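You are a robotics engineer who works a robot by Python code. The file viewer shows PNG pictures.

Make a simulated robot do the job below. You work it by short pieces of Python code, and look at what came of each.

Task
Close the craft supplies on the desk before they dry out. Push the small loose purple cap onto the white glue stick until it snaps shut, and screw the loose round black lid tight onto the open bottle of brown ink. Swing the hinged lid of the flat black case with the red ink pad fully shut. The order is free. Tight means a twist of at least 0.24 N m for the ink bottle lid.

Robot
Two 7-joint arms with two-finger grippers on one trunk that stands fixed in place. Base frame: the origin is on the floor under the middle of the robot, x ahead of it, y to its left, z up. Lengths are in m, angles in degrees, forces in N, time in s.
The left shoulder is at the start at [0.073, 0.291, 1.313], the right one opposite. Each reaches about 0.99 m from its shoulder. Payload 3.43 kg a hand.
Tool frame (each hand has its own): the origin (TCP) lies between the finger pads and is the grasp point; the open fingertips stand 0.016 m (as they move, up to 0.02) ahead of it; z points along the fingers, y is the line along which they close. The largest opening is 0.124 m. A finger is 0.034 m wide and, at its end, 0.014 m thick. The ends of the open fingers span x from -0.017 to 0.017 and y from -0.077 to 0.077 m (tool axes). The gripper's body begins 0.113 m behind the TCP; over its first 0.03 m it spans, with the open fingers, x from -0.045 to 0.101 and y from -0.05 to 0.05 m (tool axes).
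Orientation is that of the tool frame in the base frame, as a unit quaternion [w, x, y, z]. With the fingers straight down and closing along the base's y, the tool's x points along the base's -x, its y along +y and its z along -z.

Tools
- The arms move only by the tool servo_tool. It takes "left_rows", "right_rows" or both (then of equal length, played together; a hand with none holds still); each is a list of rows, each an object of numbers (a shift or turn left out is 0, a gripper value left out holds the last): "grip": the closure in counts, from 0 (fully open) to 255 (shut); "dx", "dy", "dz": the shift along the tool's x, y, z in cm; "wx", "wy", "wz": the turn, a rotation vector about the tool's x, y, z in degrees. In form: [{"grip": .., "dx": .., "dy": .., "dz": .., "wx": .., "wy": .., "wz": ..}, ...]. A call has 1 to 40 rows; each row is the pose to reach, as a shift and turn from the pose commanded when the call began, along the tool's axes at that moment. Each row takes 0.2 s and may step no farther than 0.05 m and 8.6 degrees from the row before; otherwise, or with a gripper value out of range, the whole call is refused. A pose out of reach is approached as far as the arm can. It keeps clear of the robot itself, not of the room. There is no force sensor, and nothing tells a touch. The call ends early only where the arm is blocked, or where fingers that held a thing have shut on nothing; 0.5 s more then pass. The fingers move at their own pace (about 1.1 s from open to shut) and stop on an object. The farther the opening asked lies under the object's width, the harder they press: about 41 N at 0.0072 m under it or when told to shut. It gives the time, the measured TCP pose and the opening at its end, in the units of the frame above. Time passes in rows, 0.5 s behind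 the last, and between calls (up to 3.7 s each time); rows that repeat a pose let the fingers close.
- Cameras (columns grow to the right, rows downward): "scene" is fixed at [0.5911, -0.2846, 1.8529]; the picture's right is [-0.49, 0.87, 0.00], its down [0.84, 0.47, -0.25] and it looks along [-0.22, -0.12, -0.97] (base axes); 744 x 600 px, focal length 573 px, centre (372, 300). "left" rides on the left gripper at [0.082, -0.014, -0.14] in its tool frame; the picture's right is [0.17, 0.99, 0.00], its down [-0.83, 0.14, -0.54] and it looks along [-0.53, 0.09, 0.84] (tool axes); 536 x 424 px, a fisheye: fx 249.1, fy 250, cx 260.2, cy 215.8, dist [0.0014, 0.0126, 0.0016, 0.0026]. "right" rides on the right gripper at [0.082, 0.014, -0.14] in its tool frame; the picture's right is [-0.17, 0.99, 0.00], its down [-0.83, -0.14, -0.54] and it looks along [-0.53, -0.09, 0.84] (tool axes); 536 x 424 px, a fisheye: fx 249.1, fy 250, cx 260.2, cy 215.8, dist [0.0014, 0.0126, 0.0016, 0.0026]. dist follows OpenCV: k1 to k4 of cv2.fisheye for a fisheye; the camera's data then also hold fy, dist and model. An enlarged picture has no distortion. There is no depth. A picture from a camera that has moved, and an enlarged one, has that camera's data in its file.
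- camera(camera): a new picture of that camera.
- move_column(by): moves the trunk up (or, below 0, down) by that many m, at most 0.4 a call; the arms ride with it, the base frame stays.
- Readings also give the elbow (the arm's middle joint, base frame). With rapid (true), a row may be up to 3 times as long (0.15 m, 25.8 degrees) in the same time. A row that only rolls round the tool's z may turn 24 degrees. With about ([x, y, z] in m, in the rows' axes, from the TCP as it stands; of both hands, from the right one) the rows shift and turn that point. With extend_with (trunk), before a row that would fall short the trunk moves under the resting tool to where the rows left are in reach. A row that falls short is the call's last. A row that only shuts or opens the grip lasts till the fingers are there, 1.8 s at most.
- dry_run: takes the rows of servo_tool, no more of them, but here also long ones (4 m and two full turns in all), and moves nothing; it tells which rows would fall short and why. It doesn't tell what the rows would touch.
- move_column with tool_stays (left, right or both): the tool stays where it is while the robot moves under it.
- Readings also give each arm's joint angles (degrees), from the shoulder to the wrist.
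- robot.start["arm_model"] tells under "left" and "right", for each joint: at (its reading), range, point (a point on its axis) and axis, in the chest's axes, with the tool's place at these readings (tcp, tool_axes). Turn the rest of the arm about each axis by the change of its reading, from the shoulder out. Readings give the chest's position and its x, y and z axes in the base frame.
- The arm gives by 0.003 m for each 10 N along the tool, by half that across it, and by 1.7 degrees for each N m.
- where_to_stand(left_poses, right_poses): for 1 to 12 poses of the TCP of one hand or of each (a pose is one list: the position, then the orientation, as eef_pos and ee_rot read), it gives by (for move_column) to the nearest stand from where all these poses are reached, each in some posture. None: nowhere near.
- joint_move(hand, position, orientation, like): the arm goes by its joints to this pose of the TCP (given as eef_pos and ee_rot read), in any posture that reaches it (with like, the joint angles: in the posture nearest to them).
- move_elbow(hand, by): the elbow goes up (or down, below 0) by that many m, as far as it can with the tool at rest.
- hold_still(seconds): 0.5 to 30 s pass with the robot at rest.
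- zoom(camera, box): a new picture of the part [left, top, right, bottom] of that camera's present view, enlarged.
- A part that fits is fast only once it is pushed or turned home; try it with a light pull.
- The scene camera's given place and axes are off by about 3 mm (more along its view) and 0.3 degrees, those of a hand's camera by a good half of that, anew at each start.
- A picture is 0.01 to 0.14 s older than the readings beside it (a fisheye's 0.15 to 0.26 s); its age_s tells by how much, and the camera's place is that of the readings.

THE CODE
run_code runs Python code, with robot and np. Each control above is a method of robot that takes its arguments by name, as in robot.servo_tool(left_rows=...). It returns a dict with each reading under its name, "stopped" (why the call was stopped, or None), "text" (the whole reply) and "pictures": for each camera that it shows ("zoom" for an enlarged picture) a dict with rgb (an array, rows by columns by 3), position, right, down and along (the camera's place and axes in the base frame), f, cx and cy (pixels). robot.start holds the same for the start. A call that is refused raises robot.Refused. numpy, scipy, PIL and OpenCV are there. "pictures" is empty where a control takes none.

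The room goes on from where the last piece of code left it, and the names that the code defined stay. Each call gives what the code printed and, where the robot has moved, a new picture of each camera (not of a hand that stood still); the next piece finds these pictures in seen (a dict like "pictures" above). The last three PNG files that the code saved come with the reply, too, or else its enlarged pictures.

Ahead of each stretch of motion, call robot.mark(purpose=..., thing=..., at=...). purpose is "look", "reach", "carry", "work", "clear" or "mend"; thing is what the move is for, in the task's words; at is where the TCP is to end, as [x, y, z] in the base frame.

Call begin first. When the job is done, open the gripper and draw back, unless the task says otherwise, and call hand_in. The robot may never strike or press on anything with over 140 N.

Request:
begin()

```text
The code runs in /workdir/runs/start0.
clock: 0.0
left_eef_pos: [0.355, -0.02, 1.1824]
left_ee_rot: [0.0, 0.0, 1.0, 0.0]
left_width: 0.124
left_joint angles: [159.6, 1.0, -97.1, 115.9, -62.8, 35.9, -149.0]
left_elbow: [0.3528, 0.2643, 1.5744]
right_eef_pos: [0.2127, -0.7117, 1.0155]
right_ee_rot: [0.001, 0.0, 1.0, 0.0]
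right_width: 0.1237
right_joint angles: [62.6, 122.5, -64.7, 113.6, -58.8, 14.6, 91.5]
right_elbow: [-0.0234, -0.6306, 1.4684]
trunk travel left (down, up): [-0.468, 0.123]
chest position: [0.0544, 0.0003, 1.3217]
chest axes: [[0.8985, -0.0002, -0.4391], [0.0002, 1.0, 0.0], [0.4391, -0.0001, 0.8985]]
at 0 s; pictures: scene, right, left
```

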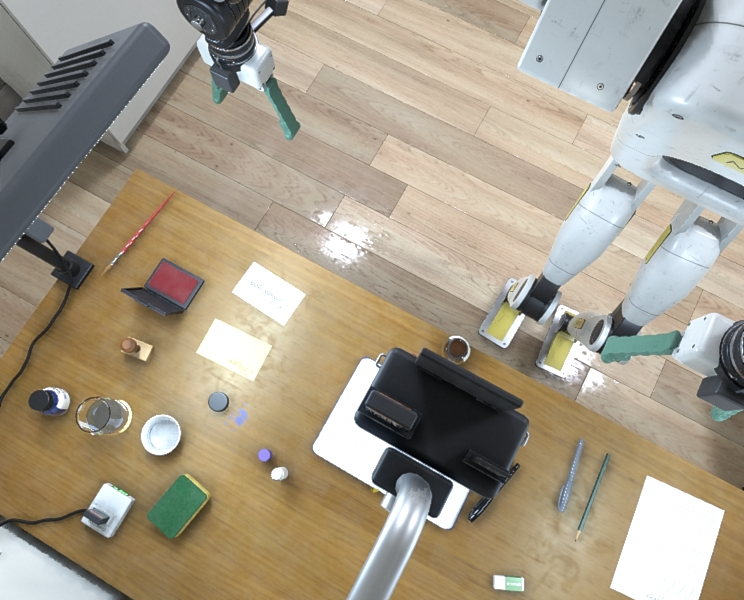

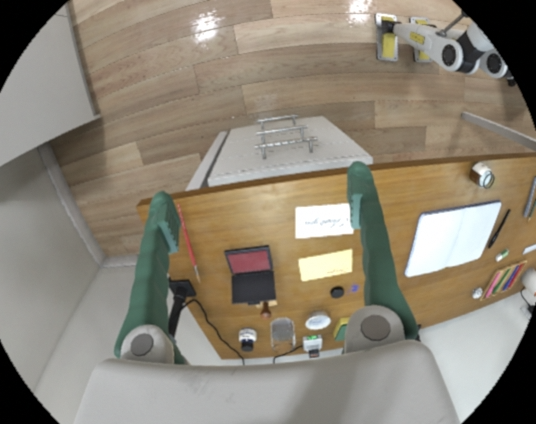

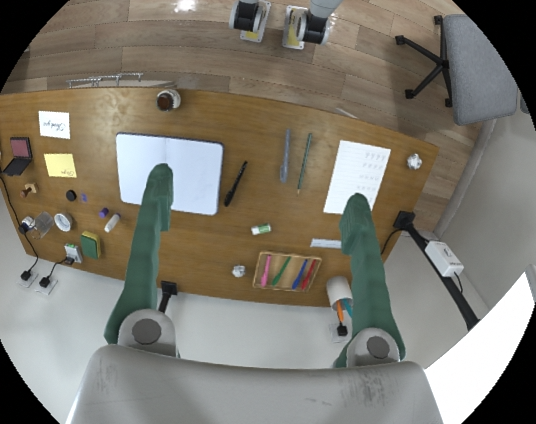

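```python
from PIL import Image
import cv2, json
print(robot.start.keys())
print(robot.start['arm_model'])
for k,v in robot.start['pictures'].items():
    print(k,{a:b for a,b in v.items() if a!='rgb'})
def save(p,name):
    Image.fromarray(p['rgb']).save(name)
def zoom(cam,box,name=None):
    r=robot.zoom(camera=cam,box=box); p=r['pictures']['zoom']
    if name: save(p,name)
    return p
z1=zoom('scene',[100,240,230,370],'z1.png')
z2=zoom('scene',[190,375,310,495],'z2.png')
z3=zoom('scene',[410,310,510,400],'z3.png')
print({a:b for a,b in z1.items() if a!='rgb'}, z1['rgb'].shape)
```

```text
dict_keys(['stopped', 'text', 'clock', 'left_eef_pos', 'left_ee_rot', 'left_width', 'left_joint angles', 'left_elbow', 'right_eef_pos', 'right_ee_rot', 'right_width', 'right_joint angles', 'right_elbow', 'trunk travel left (down, up)', 'chest position', 'chest axes', 'pictures', 'arm_model'])
{'left': {'at': [159.6, 1.01, -97.14, 115.88, -62.76, 35.86, -149.0], 'range': [[-66.0, 170.0], [-23.0, 147.0], [-147.0, 147.0], [2.0, 144.0], [-84.0, 84.0], [-115.0, 115.0], [-172.0, 172.0]], 'point': [[0.02, 0.216, 0.0], [0.02, 0.291, 0.0], [0.0602, 0.293, 0.1082], [0.158, 0.2659, 0.3598], [0.1583, 0.005, 0.2673], [0.2231, -0.0192, 0.2266], [0.2473, -0.0192, 0.1772]], 'axis': [[0.0, -1.0, 0.0], [-0.9373, 0.0, 0.3485], [-0.3485, -0.0177, -0.9372], [0.9293, 0.1243, -0.3479], [-0.3671, 0.4172, -0.8314], [0.4624, 0.8574, 0.226], [-0.439, 0.0, 0.8985]], 'slides': [False, False, False, False, False, False, False], 'tcp': [0.3307, -0.0192, 0.0065], 'tool_axes': [[-0.8985, -0.0005, -0.439], [-0.0004, 1.0, -0.0002], [0.439, 0.0, -0.8985]]}, 'right': {'at': [62.57, 122.5, -64.72, 113.58, -58.79, 14.61, 91.53], 'range': [[-66.0, 170.0], [-23.0, 147.0], [-147.0, 147.0], [2.0, 144.0], [-84.0, 84.0], [-115.0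, 115.0], [-172.0, 172.0]], 'point': [[0.02, -0.2161, 0.0], [0.02, -0.291, 0.0], [-0.035, -0.3883, 0.0286], [-0.1354, -0.6311, 0.0961], [0.1343, -0.6918, 0.0835], [0.1689, -0.712, 0.014], [0.1931, -0.712, -0.0354]], 'axis': [[0.0, -1.0, 0.0], [-0.4607, 0.0, -0.8876], [-0.4769, -0.8434, 0.2475], [0.0968, 0.2295, 0.9685], [-0.0875, -0.9673, 0.2379], [0.8981, 0.0267, 0.4389], [0.439, 0.0, -0.8985]], 'slides': [False, False, False, False, False, False, False], 'tcp': [0.2765, -0.712, -0.2061], 'tool_axes': [[-0.8985, -0.0001, -0.439], [-0.0001, 1.0, 0.0], [0.439, 0.0, -0.8985]]}}
scene {'position': array([ 0.5911, -0.2846,  1.8529]), 'right': array([-0.488 ,  0.8728,  0.    ]), 'down': array([ 0.845 ,  0.4725, -0.2505]), 'along': array([-0.2186, -0.1222, -0.9681]), 'f': 573.4, 'cx': 372.0, 'cy': 300.0, 'age_s': 0.028}
right {'position': array([ 0.1309, -0.6981,  1.1551]), 'right': array([ 1.660e-01,  9.862e-01, -5.000e-04]), 'down': array([ 0.8306, -0.1396,  0.5391]), 'along': array([ 0.5315, -0.0899, -0.8422]), 'f': 249.1, 'cx': 260.2, 'cy': 215.8, 'fy': 250.0, 'dist': array([0.0014, 0.0126, 0.0016, 0.0026]), 'model': 'fisheye', 'age_s': 0.185}
left {'position': array([ 0.2736, -0.0345,  1.3217]), 'right': array([-0.1644,  0.9863, -0.0011]), 'down': array([0.831 , 0.1392, 0.5386]), 'along': array([ 0.5315,  0.0876, -0.8426]), 'f': 249.1, 'cx': 260.2, 'cy': 215.8, 'fy': 250.0, 'dist': array([0.0014, 0.0126, 0.0016, 0.0026]), 'model': 'fisheye', 'age_s': 0.193}
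{'position': array([ 0.5911, -0.2846,  1.8529]), 'right': array([-0.488 ,  0.8728,  0.    ]), 'down': array([ 0.845 ,  0.4725, -0.2505]), 'along': array([-0.2186, -0.1222, -0.9681]), 'f': 2646.2, 'cx': 1327.4, 'cy': 276.9, 'age_s': 0.028} (600, 744, 3)
at 0 s; pictures: z1.png, z2.png, z3.png
```

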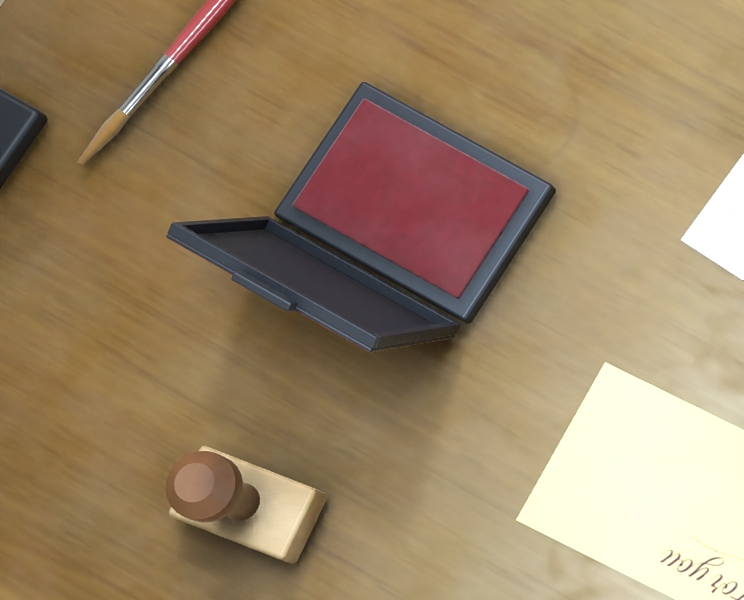

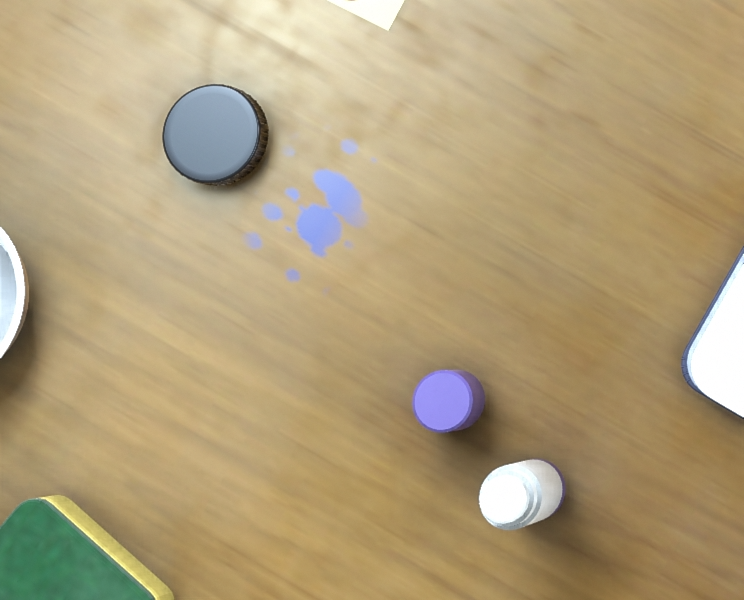

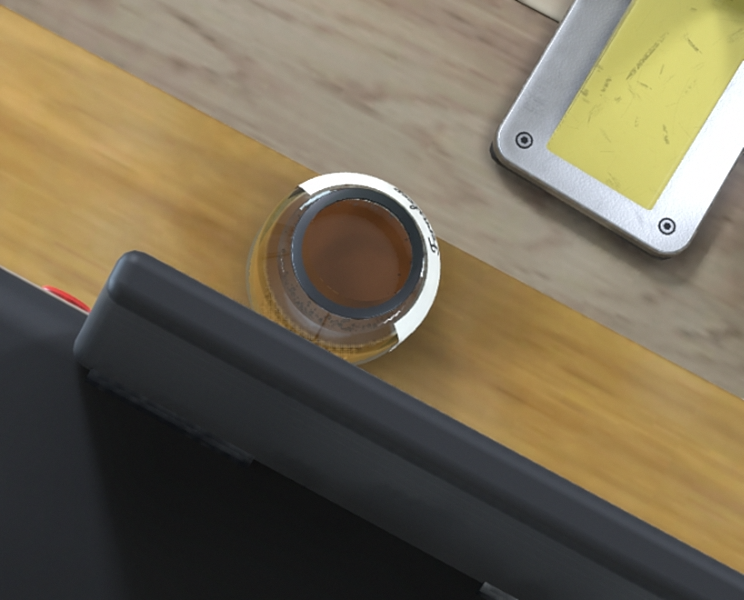

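```python
S0=robot.start['pictures']
zl1=zoom('left',[20,130,150,260],'z1.png')
zl2=zoom('left',[135,70,205,130],'z2.png')
zr1=zoom('right',[200,220,370,370],'z3.png')
for z in (zl1,zl2,zr1): print({a:b for a,b in z.items() if a!='rgb'}, z['rgb'].shape)
```

```text
{'position': array([ 0.2736, -0.0345,  1.3217]), 'right': array([-0.1644,  0.9863, -0.0011]), 'down': array([0.831 , 0.1392, 0.5386]), 'along': array([ 0.5315,  0.0876, -0.8426]), 'f': 531.5, 'cx': 787.9, 'cy': 338.8, 'age_s': 0.193} (536, 536, 3)
{'position': array([ 0.2736, -0.0345,  1.3217]), 'right': array([-0.1644,  0.9863, -0.0011]), 'down': array([0.831 , 0.1392, 0.5386]), 'along': array([ 0.5315,  0.0876, -0.8426]), 'f': 1365.1, 'cx': 855.8, 'cy': 1012.6, 'age_s': 0.193} (536, 536, 3)
{'position': array([ 0.1309, -0.6981,  1.1551]), 'right': array([ 1.660e-01,  9.862e-01, -5.000e-04]), 'down': array([ 0.8306, -0.1396,  0.5391]), 'along': array([ 0.5315, -0.0899, -0.8422]), 'f': 646.4, 'cx': 183.0, 'cy': 15.5, 'age_s': 0.185} (536, 536, 3)
at 0 s; pictures: z1.png, z2.png, z3.png
```

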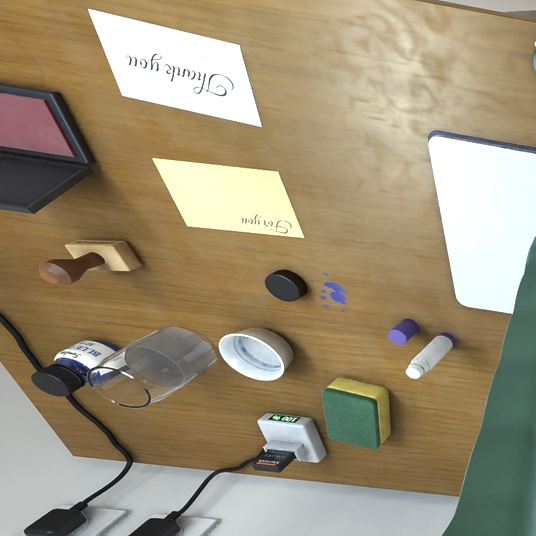

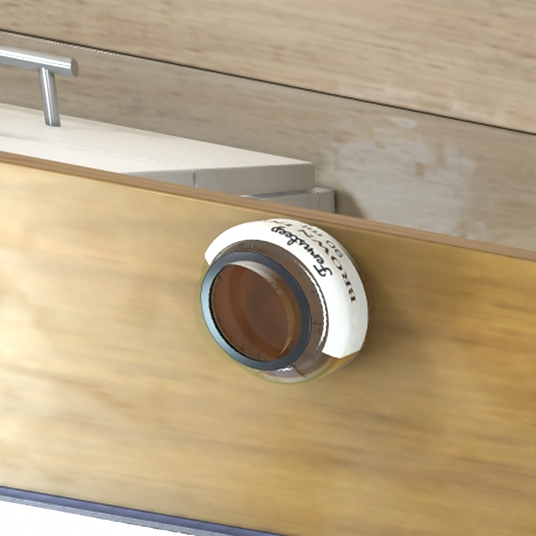

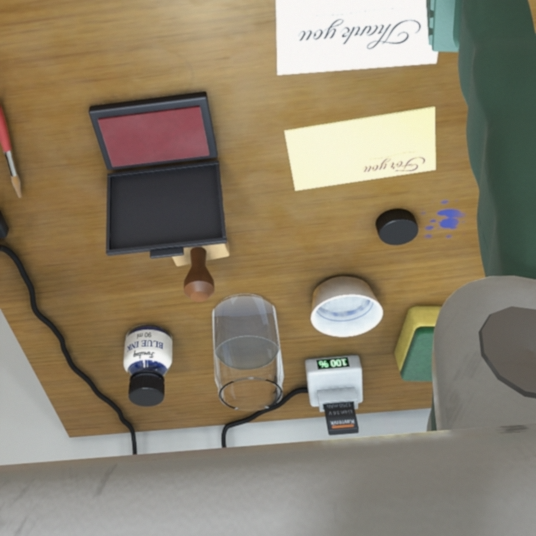

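```python
zr2=zoom('right',[455,145,515,205],'z1.png')
zs4=zoom('scene',[290,320,570,600],'z2.png')
zs5=zoom('scene',[0,0,330,330],'z3.png')
for z in (zr2,): print({a:b for a,b in z.items() if a!='rgb'}, z['rgb'].shape)
```

```text
{'position': array([ 0.1309, -0.6981,  1.1551]), 'right': array([ 1.660e-01,  9.862e-01, -5.000e-04]), 'down': array([ 0.8306, -0.1396,  0.5391]), 'along': array([ 0.5315, -0.0899, -0.8422]), 'f': 821.4, 'cx': -808.8, 'cy': 476.3, 'age_s': 0.185} (536, 536, 3)
at 0 s; pictures: z1.png, z2.png, z3.png
```

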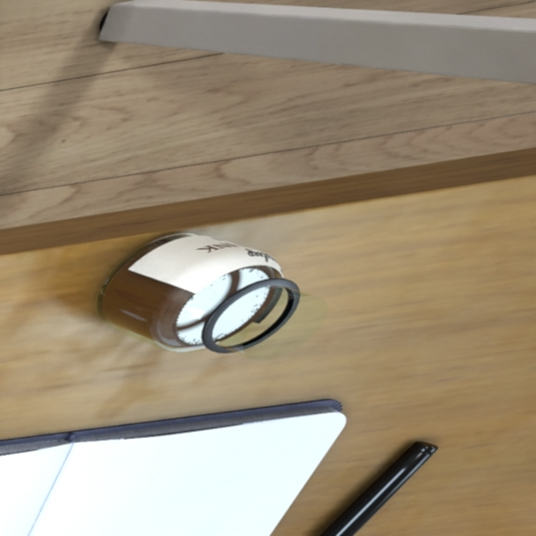

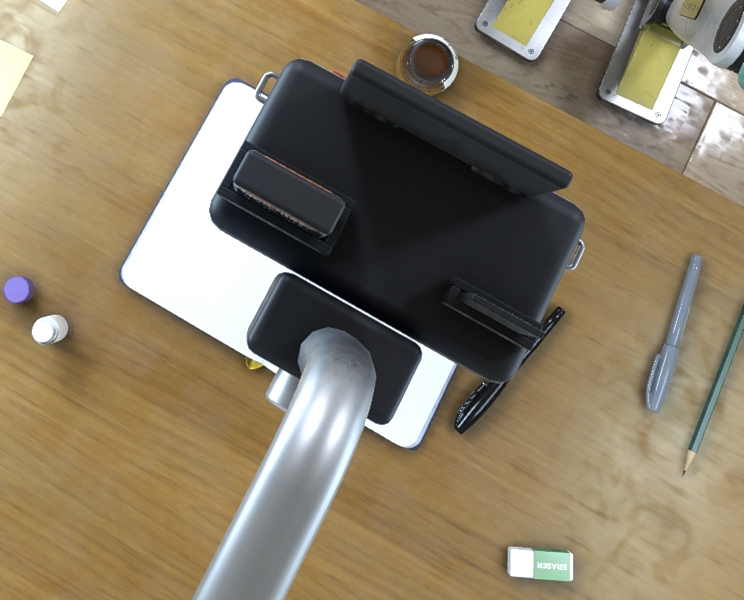

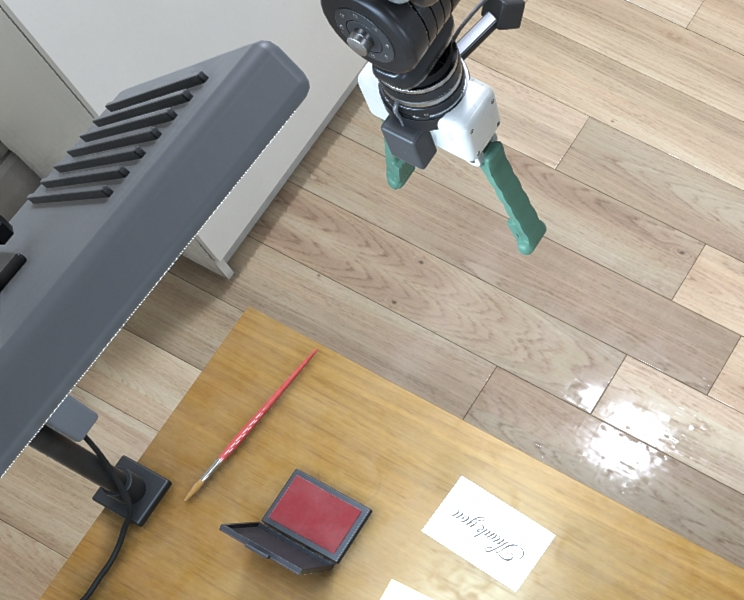

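```python
def ray(p,u,v):
    if p.get('model')=='fisheye':
        K=np.array([[p['f'],0,p['cx']],[0,p['fy'],p['cy']],[0,0,1.]])
        x,y=cv2.fisheye.undistortPoints(np.array([[[u,v]]],float),K,np.array(p['dist']))[0,0]
    else:
        x=(u-p['cx'])/p['f']; y=(v-p['cy'])/p['f']
    d=p['along']+x*p['right']+y*p['down']
    return np.array(p['position']),d/np.linalg.norm(d)
def onz(p,u,v,z):
    o,d=ray(p,u,v); return o+d*(z-o[2])/d[2]
def tri(*obs):
    A=np.zeros((3,3));b=np.zeros(3);R=[]
    for p,u,v in obs:
        o,d=ray(p,u,v);M=np.eye(3)-np.outer(d,d);A+=M;b+=M@o;R.append((o,M))
    X=np.linalg.solve(A,b)
    return X,[round(float(np.linalg.norm(M@(X-o))),4) for o,M in R]
def proj(p,X):
    X=np.atleast_2d(X)-p['position']
    c=np.stack([X@p['right'],X@p['down'],X@p['along']],1)
    if p.get('model')=='fisheye':
        r=np.hypot(c[:,0],c[:,1]);th=np.arctan2(r,c[:,2]);k=p['dist']
        td=th*(1+k[0]*th**2+k[1]*th**4+k[2]*th**6+k[3]*th**8)
        return np.stack([p['cx']+p['f']*td*c[:,0]/r,p['cy']+p['fy']*td*c[:,1]/r],1)
    return np.stack([p['cx']+p['f']*c[:,0]/c[:,2],p['cy']+p['f']*c[:,1]/c[:,2]],1)
np.set_printoptions(precision=4,suppress=True,linewidth=150)
print('card',tri((z1,605,363),(zl1,153,158),(zr1,284.5,130)))
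print('card',tri((z1,516,520),(zl1,187,226),(zr1,295,190)))
print('card',tri((z2,388,30),(zl1,304,237),(zr1,436,170)))
print('stain',tri((z2,349,147),(zl1,326,274),(zr1,445,202)))
print('lid top',tri((z2,211,133),(zl1,283,287),(zr1,398,229)))
print('cap top',tri((z2,443,402),(zl1,397,337)))
print('glue top',tri((z2,504,497),(zl1,413,373)))
print('bottle rim',tri((z3,359,253),(zl2,256,311),(zr2,251,316)))
print('pad base corner near right',tri((z1,362,82),(zr1,89,108)))
print('pad base corner near left',tri((z1,555,188),(zr1,207,94),(zl1,56,93)))
print('lid tip right',tri((z1,167,237),(zr1,106,254)))
print('lid tip left',tri((z1,371,350),(zr1,227,241),(zl1,34,213)))
```

```text
card (array([ 0.5245, -0.6771,  0.7412]), [0.0009, 0.0018, 0.0025])
card (array([ 0.6002, -0.6733,  0.7414]), [0.0007, 0.0023, 0.0025])
card (array([ 0.5927, -0.5463,  0.7423]), [0.0005, 0.0013, 0.0014])
stain (array([ 0.6382, -0.5358,  0.7415]), [0.0002, 0.0017, 0.0016])
lid top (array([ 0.6583, -0.5819,  0.7514]), [0.0007, 0.0025, 0.0027])
cap top (array([ 0.6974, -0.4501,  0.7718]), [0.0005, 0.0005])
glue top (array([ 0.7097, -0.4073,  0.8195]), [0.0, 0.0])
bottle rim (array([ 0.3554, -0.2327,  0.7912]), [0.0017, 0.0019, 0.0006])
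pad base corner near right (array([ 0.4705, -0.8377,  0.742 ]), [0.0028, 0.0028])
pad base corner near left (array([ 0.4697, -0.7367,  0.7463]), [0.0012, 0.0026, 0.0016])
lid tip right (array([ 0.5723, -0.8384,  0.8085]), [0.0007, 0.0007])
lid tip left (array([ 0.5702, -0.7371,  0.813 ]), [0.0008, 0.0028, 0.0022])
at 0 s; pictures: none, as the robot has not moved
```

```python
sc=S0['scene'];L0=S0['left'];R0=S0['right']
print('right pole',onz(sc,72,270,0.745), onz(R0,180,288,0.745))
print('left pole',onz(L0,405,220,0.745),'cam pole',onz(L0,168,288,0.745))
print('desk corners',onz(sc,136,170,0.74),onz(sc,744,492,0.74),onz(L0,439,146,0.74), onz(sc,130,598,0.74))
for z in [1.1,1.2,1.25,1.3,1.4,1.5]:
    print(z,onz(sc,168,52,z))
print(ray(L0,527,272), ray(L0,425,372), ray(L0,536,300))
a=zoom('left',[380,200,536,400],'z1.png')
Image.fromarray(L0['rgb']).resize((1340,1060),Image.LANCZOS).save('z2.png')
Image.fromarray(R0['rgb']).resize((1340,1060),Image.LANCZOS).save('z3.png')
```

```text
right pole [ 0.5824 -0.9848  0.745 ] [ 0.574  -0.9842  0.745 ]
left pole [0.5778 0.4755 0.745 ] cam pole [ 1.0059 -0.2595  0.745 ]
desk corners [ 0.3355 -1.0033  0.74  ] [0.3242 0.3525 0.74  ] [0.3269 0.486  0.74  ] [ 1.0233 -0.5329  0.74  ]
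1.1 [ 0.2317 -0.8425  1.1   ]
1.2 [ 0.2794 -0.7684  1.2   ]
1.25 [ 0.3033 -0.7313  1.25  ]
1.3 [ 0.3271 -0.6943  1.3   ]
1.4 [ 0.3749 -0.6202  1.4   ]
1.5 [ 0.4226 -0.5461  1.5   ]
(array([ 0.2736, -0.0345,  1.3217]), array([ 0.2647,  0.9131, -0.3101])) (array([ 0.2736, -0.0345,  1.3217]), array([ 0.6837,  0.6909, -0.2349])) (array([ 0.2736, -0.0345,  1.3217]), array([ 0.3068,  0.9247, -0.2253]))
at 0 s; pictures: z1.png, z2.png, z3.png
```

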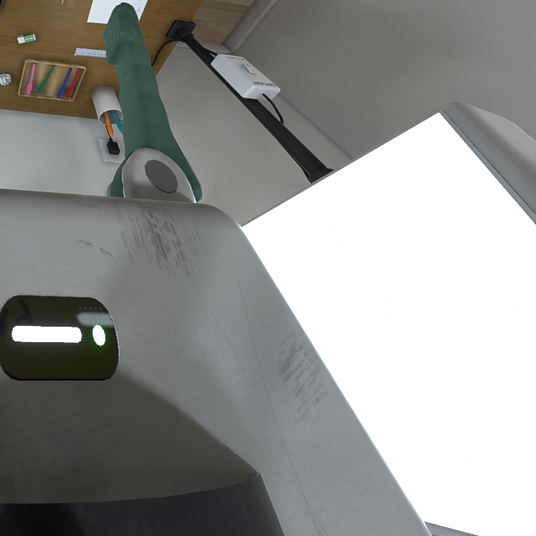

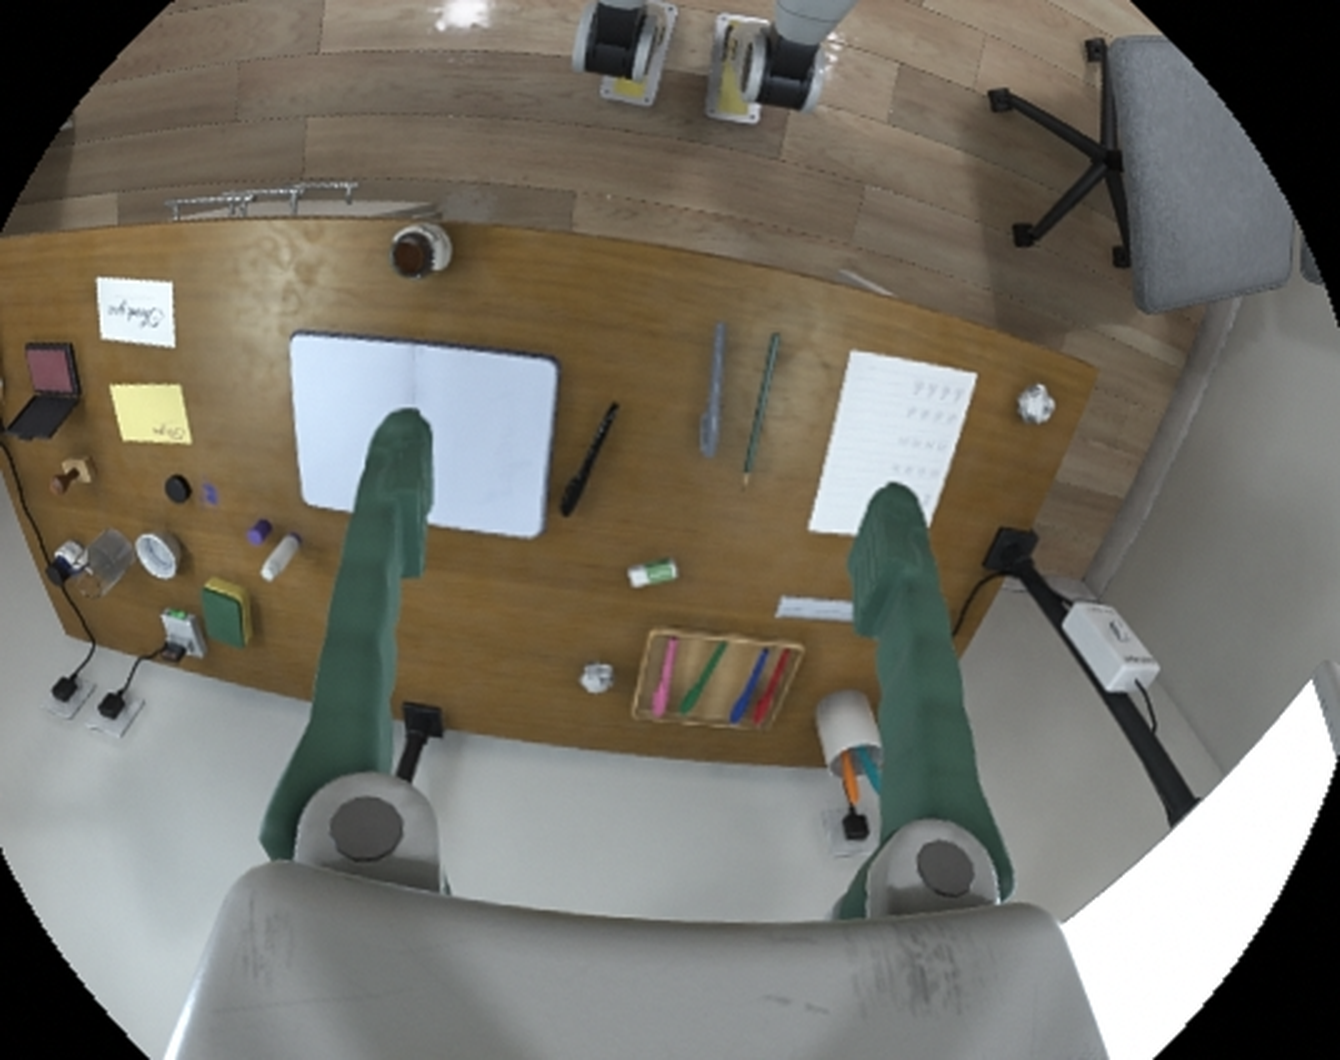

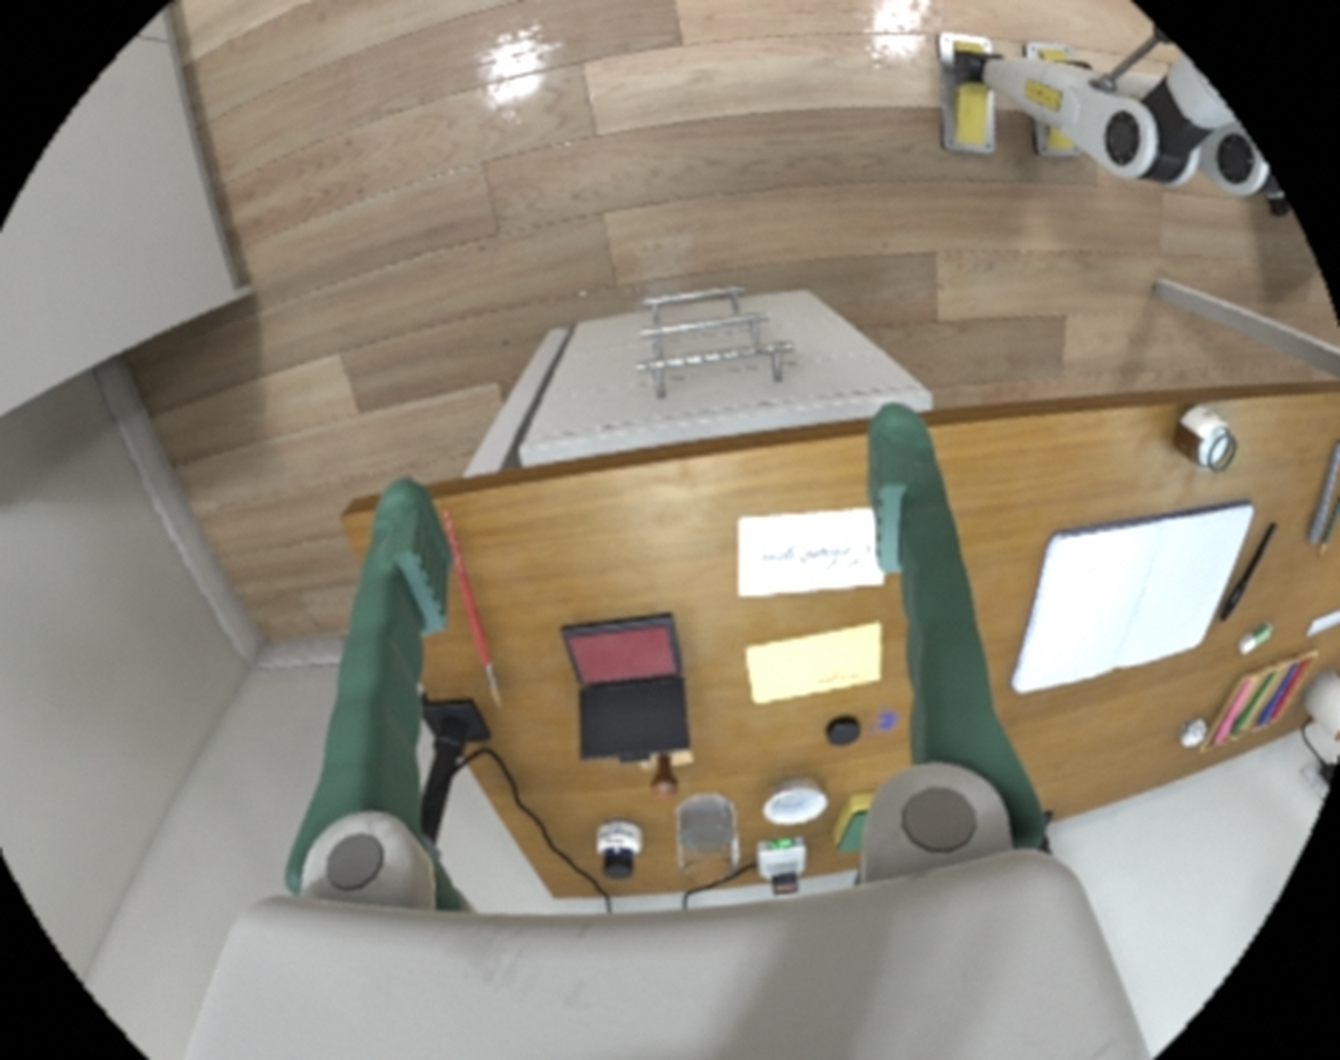

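```python
print({k:v for k,v in a.items() if k!='rgb'})
def onax(p,u,v,ax,val):
    o,d=ray(p,u,v); return o+d*(val-o[ax])/d[ax]
for x in [0.38,0.40,0.42,0.44]:
    print(x,onax(a,441,112,0,x),onax(a,536,222,0,x),onax(a,455,102,0,x),onax(a,536,138,0,x))
print('pole top',onax(a,320,175,0,0.578),onax(a,320,175,1,0.4755))
print('box',onax(a,222,57,0,0.578),onax(a,265,95,0,0.578))
print(ray(a,430,524),ray(a,480,536))
b=zoom('scene',[0,20,200,300],'z1.png')
c=zoom('right',[0,250,200,424],'z2.png')
d=zoom('left',[0,220,120,424],'z3.png')
```

```text
{'position': array([ 0.2736, -0.0345,  1.3217]), 'right': array([-0.1644,  0.9863, -0.0011]), 'down': array([0.831 , 0.1392, 0.5386]), 'along': array([ 0.5315,  0.0876, -0.8426]), 'f': 238.1, 'cx': 25.2, 'cy': 25.2, 'age_s': 0.193}
0.38 [0.38   0.3272 1.1957] [0.38   0.2505 1.2726] [0.38   0.3703 1.1797] [0.38   0.3873 1.2121]
0.4 [0.4    0.3952 1.172 ] [0.4    0.304  1.2633] [0.4    0.4464 1.153 ] [0.4    0.4666 1.1915]
0.42 [0.42   0.4632 1.1483] [0.42   0.3576 1.2541] [0.42   0.5225 1.1264] [0.42   0.5459 1.1709]
0.44 [0.44   0.5312 1.1246] [0.44   0.4112 1.2449] [0.44   0.5986 1.0997] [0.44   0.6251 1.1503]
pole top [0.578  0.4651 1.141 ] [0.5843 0.4755 1.1372]
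box [0.578  0.5191 0.8581] [0.578  0.5257 0.9792]
(array([ 0.2736, -0.0345,  1.3217]), array([0.6926, 0.7145, 0.0986])) (array([ 0.2736, -0.0345,  1.3217]), array([0.6576, 0.7464, 0.1022]))
at 0 s; pictures: z1.png, z2.png, z3.png
```

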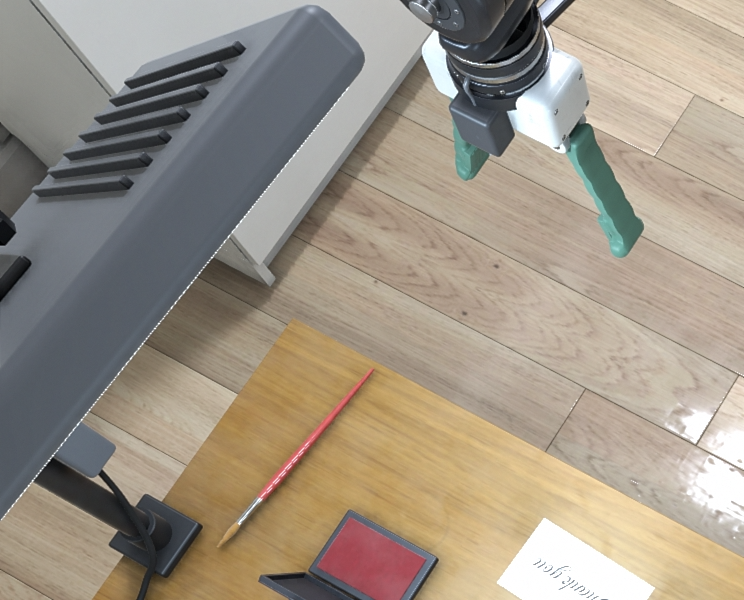

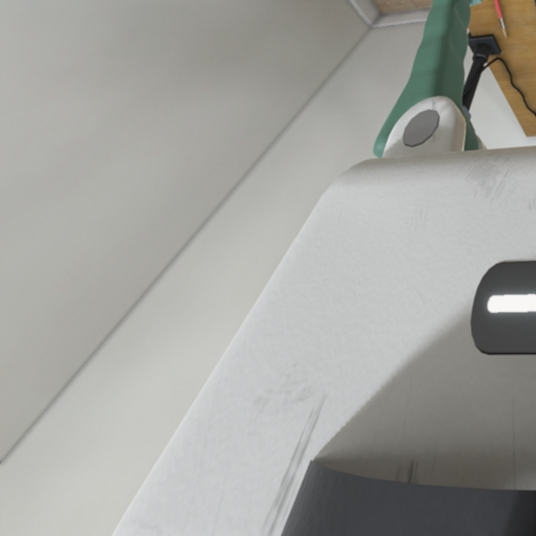

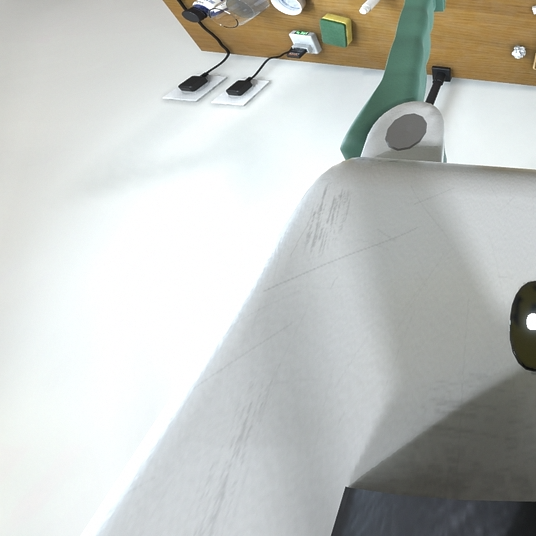

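```python
from scipy.spatial.transform import Rotation as Rot, Slerp
AM=robot.start['arm_model']
def q2R(q): return Rot.from_quat([q[1],q[2],q[3],q[0]]).as_matrix()
def R2q(R):
    x,y,z,w=Rot.from_matrix(R).as_quat(); return [float(w),float(x),float(y),float(z)]
def fk(hand,q,cp,ca):
    m=AM[hand];P=np.array(m['point']);A=np.array(m['axis'])
    R=np.eye(3);t=np.zeros(3);pts=[]
    for i in range(7):
        pts.append(R@P[i]+t)
        Ri=Rot.from_rotvec(A[i]/np.linalg.norm(A[i])*np.radians(q[i]-m['at'][i])).as_matrix()
        t=R@(P[i]-Ri@P[i])+t;R=R@Ri
    tcp=R@np.array(m['tcp'])+t; T=R@np.array(m['tool_axes']).T
    C=np.array(ca).T
    return np.array([C@p+cp for p in pts+[tcp]]),C@T
st=robot.start
for h in ('left','right'):
    P,T=fk(h,st[h+'_joint angles'],np.array(st['chest position']),st['chest axes']);print(P);print(T)
DOWN=np.array([[-1,0,0],[0,1,0],[0,0,-1.]]).T
def Rz(a): return Rot.from_euler('z',a,degrees=True).as_matrix()
def Rx(a): return Rot.from_euler('x',a,degrees=True).as_matrix()
def Ry(a): return Rot.from_euler('y',a,degrees=True).as_matrix()
def pose(p,R): return [float(x) for x in p]+R2q(R)
for name,ps in dict(pad=[pose([0.6,-0.79,0.81],DOWN)],padt=[pose([0.6,-0.79,0.81],Rx(-30)@DOWN)],cap=[pose([0.697,-0.45,0.765],DOWN),pose([0.71,-0.407,0.85],DOWN)],lid=[pose([0.659,-0.583,0.757],DOWN)],bot=[pose([0.355,-0.233,0.80],DOWN)]).items():
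    print(name,robot.where_to_stand(right_poses=ps)['text'])
print('stamp',tri((z1,195,483),(zr1,199,291),(zl1,46,272)))
```

```text
[[ 0.0724  0.2163  1.3129]
 [ 0.0724  0.2913  1.3129]
 [ 0.1561  0.2933  1.3925]
 [ 0.3544  0.2661  1.5756]
 [ 0.3138  0.0052  1.4924]
 [ 0.3541 -0.019   1.4274]
 [ 0.3541 -0.019   1.3724]
 [ 0.3541 -0.0188  1.1824]]
[[-1.0001  0.0002 -0.0004]
 [ 0.0002  1.      0.0007]
 [ 0.0004  0.0007 -1.0001]]
[[ 0.0723 -0.2158  1.3129]
 [ 0.0723 -0.2907  1.3129]
 [ 0.0354 -0.388   1.3627]
 [-0.0253 -0.6308  1.4675]
 [ 0.2116 -0.6914  1.3379]
 [ 0.2123 -0.7116  1.2602]
 [ 0.2123 -0.7116  1.2052]
 [ 0.2124 -0.7116  1.0152]]
[[-1.0001 -0.0008  0.0005]
 [-0.0008  1.     -0.0001]
 [-0.0005 -0.0001 -1.0001]]
pad by: -0.3
padt by: -0.3
cap by: -0.3
lid by: -0.3
bot by: 0.0
stamp (array([ 0.6475, -0.7727,  0.8034]), [0.0032, 0.004, 0.0043])
at 0 s; pictures: scene
```

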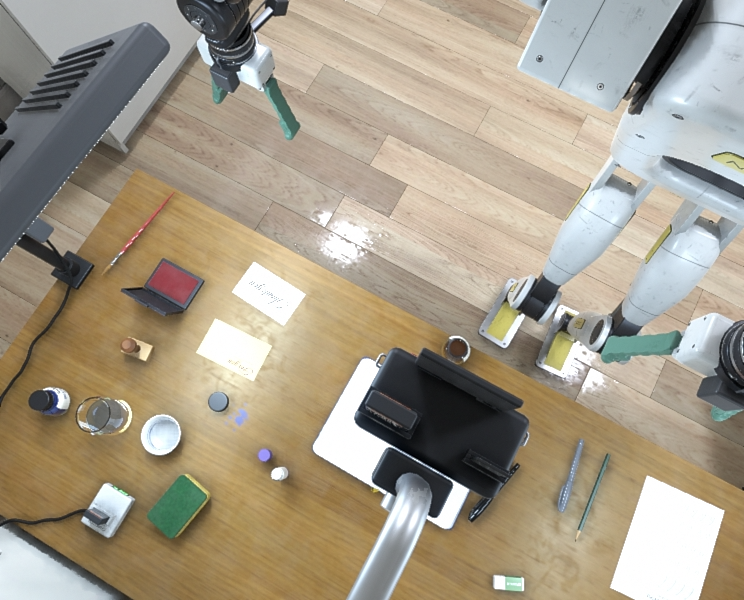

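```python
cmd={h:[np.array(st[h+'_eef_pos'],float),q2R(st[h+'_ee_rot'])] for h in ('left','right')}
def row(hand,p,R,grip=None):
    p0,R0_=cmd[hand]
    d=R0_.T@(np.array(p)-p0)*100
    w=np.degrees(Rot.from_matrix(R0_.T@R).as_rotvec())
    r=dict(dx=float(d[0]),dy=float(d[1]),dz=float(d[2]),wx=float(w[0]),wy=float(w[1]),wz=float(w[2]))
    if grip is not None: r['grip']=int(round(grip))
    return r
for p,R in [([0.6,-0.79,0.81],Rx(-30)@DOWN),([0.6,-0.79,0.81],Ry(-15)@Rx(-35)@DOWN),([0.697,-0.45,0.765],DOWN),([0.659,-0.583,0.757],DOWN),([0.355,-0.233,0.80],DOWN)]:
    r=robot.dry_run(right_rows=[row('right',p,R)]);print(r['text']);print(r.keys())
```

```text
every row is in reach
dict_keys(['stopped', 'text', 'every row is in reach', 'pictures'])
every row is in reach
dict_keys(['stopped', 'text', 'every row is in reach', 'pictures'])
every row is in reach
dict_keys(['stopped', 'text', 'every row is in reach', 'pictures'])
every row is in reach
dict_keys(['stopped', 'text', 'every row is in reach', 'pictures'])
every row is in reach
dict_keys(['stopped', 'text', 'every row is in reach', 'pictures'])
at 0 s; pictures: scene
```

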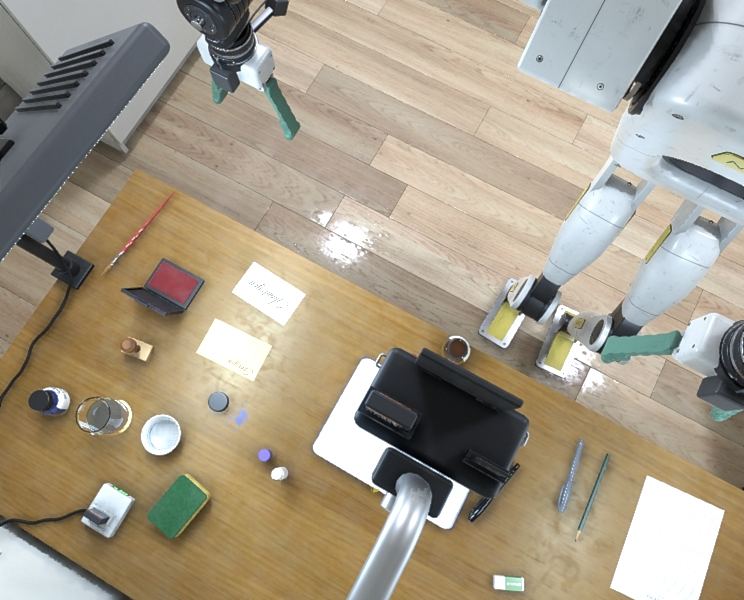

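```python
from scipy.optimize import least_squares
state=dict(st)
def ik(hand,p,R,q0,cp=None,ca=None,wq=1e-4,elbow=None,we=0.02):
    cp=np.array(state['chest position']) if cp is None else np.array(cp); ca=state['chest axes'] if ca is None else ca
    rg=np.array(AM[hand]['range']);q0=np.clip(np.array(q0,float),rg[:,0]+.01,rg[:,1]-.01)
    def f(q):
        P,T=fk(hand,q,cp,ca)
        e=[P[-1]-p,0.3*Rot.from_matrix(T@R.T).as_rotvec(),wq*(q-q0)]
        if elbow is not None: e.append(we*(P[3]-elbow))
        return np.concatenate(e)
    s=least_squares(f,q0,bounds=(rg[:,0],rg[:,1]))
    return s.x,np.linalg.norm(s.fun[:6]),fk(hand,s.x,cp,ca)[0]
def horiz(yaw,pitch=0,up=True):
    R=np.array([[0,0,1],[0,-1,0],[1,0,0.]]).T if up else np.array([[0,0,-1],[0,1,0],[1,0,0.]]).T
    return Rz(yaw)@Ry(pitch)@R
rng=np.random.default_rng(0)
for dz,dx in ((0,0),(-0.12,0.05)):
  cp=np.array(st['chest position'])+[dx,0,dz]
  for up in (True,False):
    print('dz',dz,'up',up)
    for el in ([0.1,0.4,0.8],[-0.2,0.2,0.9],[0.4,0.2,1.0]):
        best=None
        for k in range(5):
            rg=np.array(AM['left']['range']);q0=rg.mean(1)+rng.uniform(-.3,.3,7)*(rg[:,1]-rg[:,0])
            s=ik('left',np.array([0.355,-0.233,0.76]),horiz(-45,0,up),q0,cp,wq=1e-6,elbow=np.array(el))
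            if best is None or s[1]<best[1]: best=s
        print(best[0].round(0),round(best[1],4),best[2][3])
  for p,R in [([0.6,-0.79,0.81],Rx(-30)@DOWN),([0.697,-0.45,0.765],DOWN),([0.71,-0.407,0.82],DOWN),([0.659,-0.583,0.757],DOWN),([0.355,-0.233,0.80],DOWN)]:
    s=ik('right',np.array(p),R,st['right_joint angles'],cp,wq=1e-5);print(p,s[0].round(0),round(s[1],4),s[2][3])
```

```text
dz 0 up True
[ 16.  -9. -56.  63.  11.  27. 172.] 0.0001 [0.0275 0.206  0.9389]
[  23.   -6.  -72.   60.   30.   23. -172.] 0.0001 [0.065  0.2187 0.9337]
[ 16.  -9. -56.  63.  11.  27. 172.] 0.0001 [0.0276 0.2058 0.939 ]
dz 0 up False
[ 27.  -6. -81.  58.  39.  20.  16.] 0.0001 [0.0867 0.22   0.9336]
[  9. -17. -30.  62. -19.  26. -33.] 0.0001 [-0.0092  0.1616  0.9585]
[  50.  -17. -147.   42.   76.  -29.   61.] 0.0002 [0.198  0.1626 0.9711]
[0.6, -0.79, 0.81] [ 89.  42. -65.  18. -54. -37.  53.] 0.0 [ 0.3505 -0.5255  1.1843]
[0.697, -0.45, 0.765] [ 87.  20. -17.  12. -54. -59.  42.] 0.0 [ 0.4059 -0.4104  1.1599]
[0.71, -0.407, 0.82] [ 95.  17. -34.  10. -70. -50.  63.] 0.0 [ 0.4289 -0.3881  1.2015]
[0.659, -0.583, 0.757] [ 83.  28.  -1.  11. -40. -65.  14.] 0.0 [ 0.3737 -0.4712  1.1529]
[0.355, -0.233, 0.8] [ 86.  39. -92. 123. -84. -31. 172.] 0.002 [ 0.3469 -0.51    1.153 ]
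dz -0.12 up True
[ 15.   0. -74.  91.  29.   7. 172.] 0.0001 [0.058  0.2624 0.8132]
[-10. -19. -33.  91. -22.   9. 141.] 0.0001 [-0.0694  0.151   0.8885]
[  55.  -10. -135.   81.   84.  -27. -156.] 0.0001 [0.2851 0.2013 0.8544]
dz -0.12 up False
[ 23.   2. -86.  90.  41.   3.  -0.] 0.0001 [0.1069 0.2699 0.8076]
[-10. -19. -33.  91. -22.   9. -39.] 0.0001 [-0.0694  0.151   0.8885]
[  55.  -10. -135.   81.   84.  -27.   24.] 0.0001 [0.2851 0.2013 0.8544]
[0.6, -0.79, 0.81] [100.  62. -80.  56. -79. -34.  83.] 0.0 [ 0.3265 -0.6142  1.1409]
[0.697, -0.45, 0.765] [103.  40. -84.  58. -83.  -7. 107.] 0.0 [ 0.4308 -0.5131  1.1263]
[0.71, -0.407, 0.82] [113.  37. -94.  62. -84.   0. 116.] 0.0 [ 0.4491 -0.4954  1.1737]
[0.659, -0.583, 0.757] [102.  50. -84.  51. -81.  -4.  91.] 0.0 [ 0.3874 -0.564   1.129 ]
[0.355, -0.233, 0.8] [ 139.   37. -147.  143.  -40.  -18.  172.] 0.057 [ 0.4256 -0.5087  1.2908]
at 0 s; pictures: none, as the robot has not moved
```

```python
a1=zoom('left',[486,250,536,300],'z1.png')
a2=zoom('left',[436,324,536,424],'z2.png')
a3=zoom('scene',[564,270,744,450],'z3.png')
for z in (a1,a2,a3,b): print({k:v for k,v in z.items() if k in('f','cx','cy')})
def plane(p,uv1,uv2):
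    n=np.cross(ray(p,*uv1)[1],ray(p,*uv2)[1]);return n/np.linalg.norm(n)
n_low=plane(a,(441,112),(245,226));n_front=plane(a,(441,112),(536,222));n_top=np.cross(ray(a,455,530)[1],[1,0,0])
print(n_low,n_front,n_top,plane(a,(430,524),(480,536)))
dc=np.cross(n_front,n_top);dc/=np.linalg.norm(dc);dc*=np.sign(dc[1]);print(dc)
o2,d2=ray(b,349,88);ym=-0.2546
o2=o2*[1,-1,1]+[0,2*ym,0];d2=d2*[1,-1,1]
o1=a['position']
t=np.linalg.lstsq(np.stack([dc,-d2],1),o2-o1,rcond=None)[0];print(o1+t[0]*dc,o2+t[1]*d2)
print(plane(b,(349,88),(0,517)))
```

```text
{'f': 274.3, 'cx': -52.4, 'cy': -52.4}
{'f': 338.6, 'cx': -190.4, 'cy': -190.4}
{'f': 1911.2, 'cx': -496.0, 'cy': 100.0}
{'f': 1228.6, 'cx': 797.1, 'cy': 600.0}
[-0.001  -0.3287 -0.9444] [ 0.8433 -0.3803 -0.3797] [ 0.      0.1005 -0.7311] [-0.0131 -0.1243  0.9922]
[0.453  0.8832 0.1214]
[0.3659 0.1455 1.3464] [0.3621 0.1471 1.3493]
[-0.031  -0.7974  0.6026]
at 0 s; pictures: z1.png, z2.png, z3.png
```

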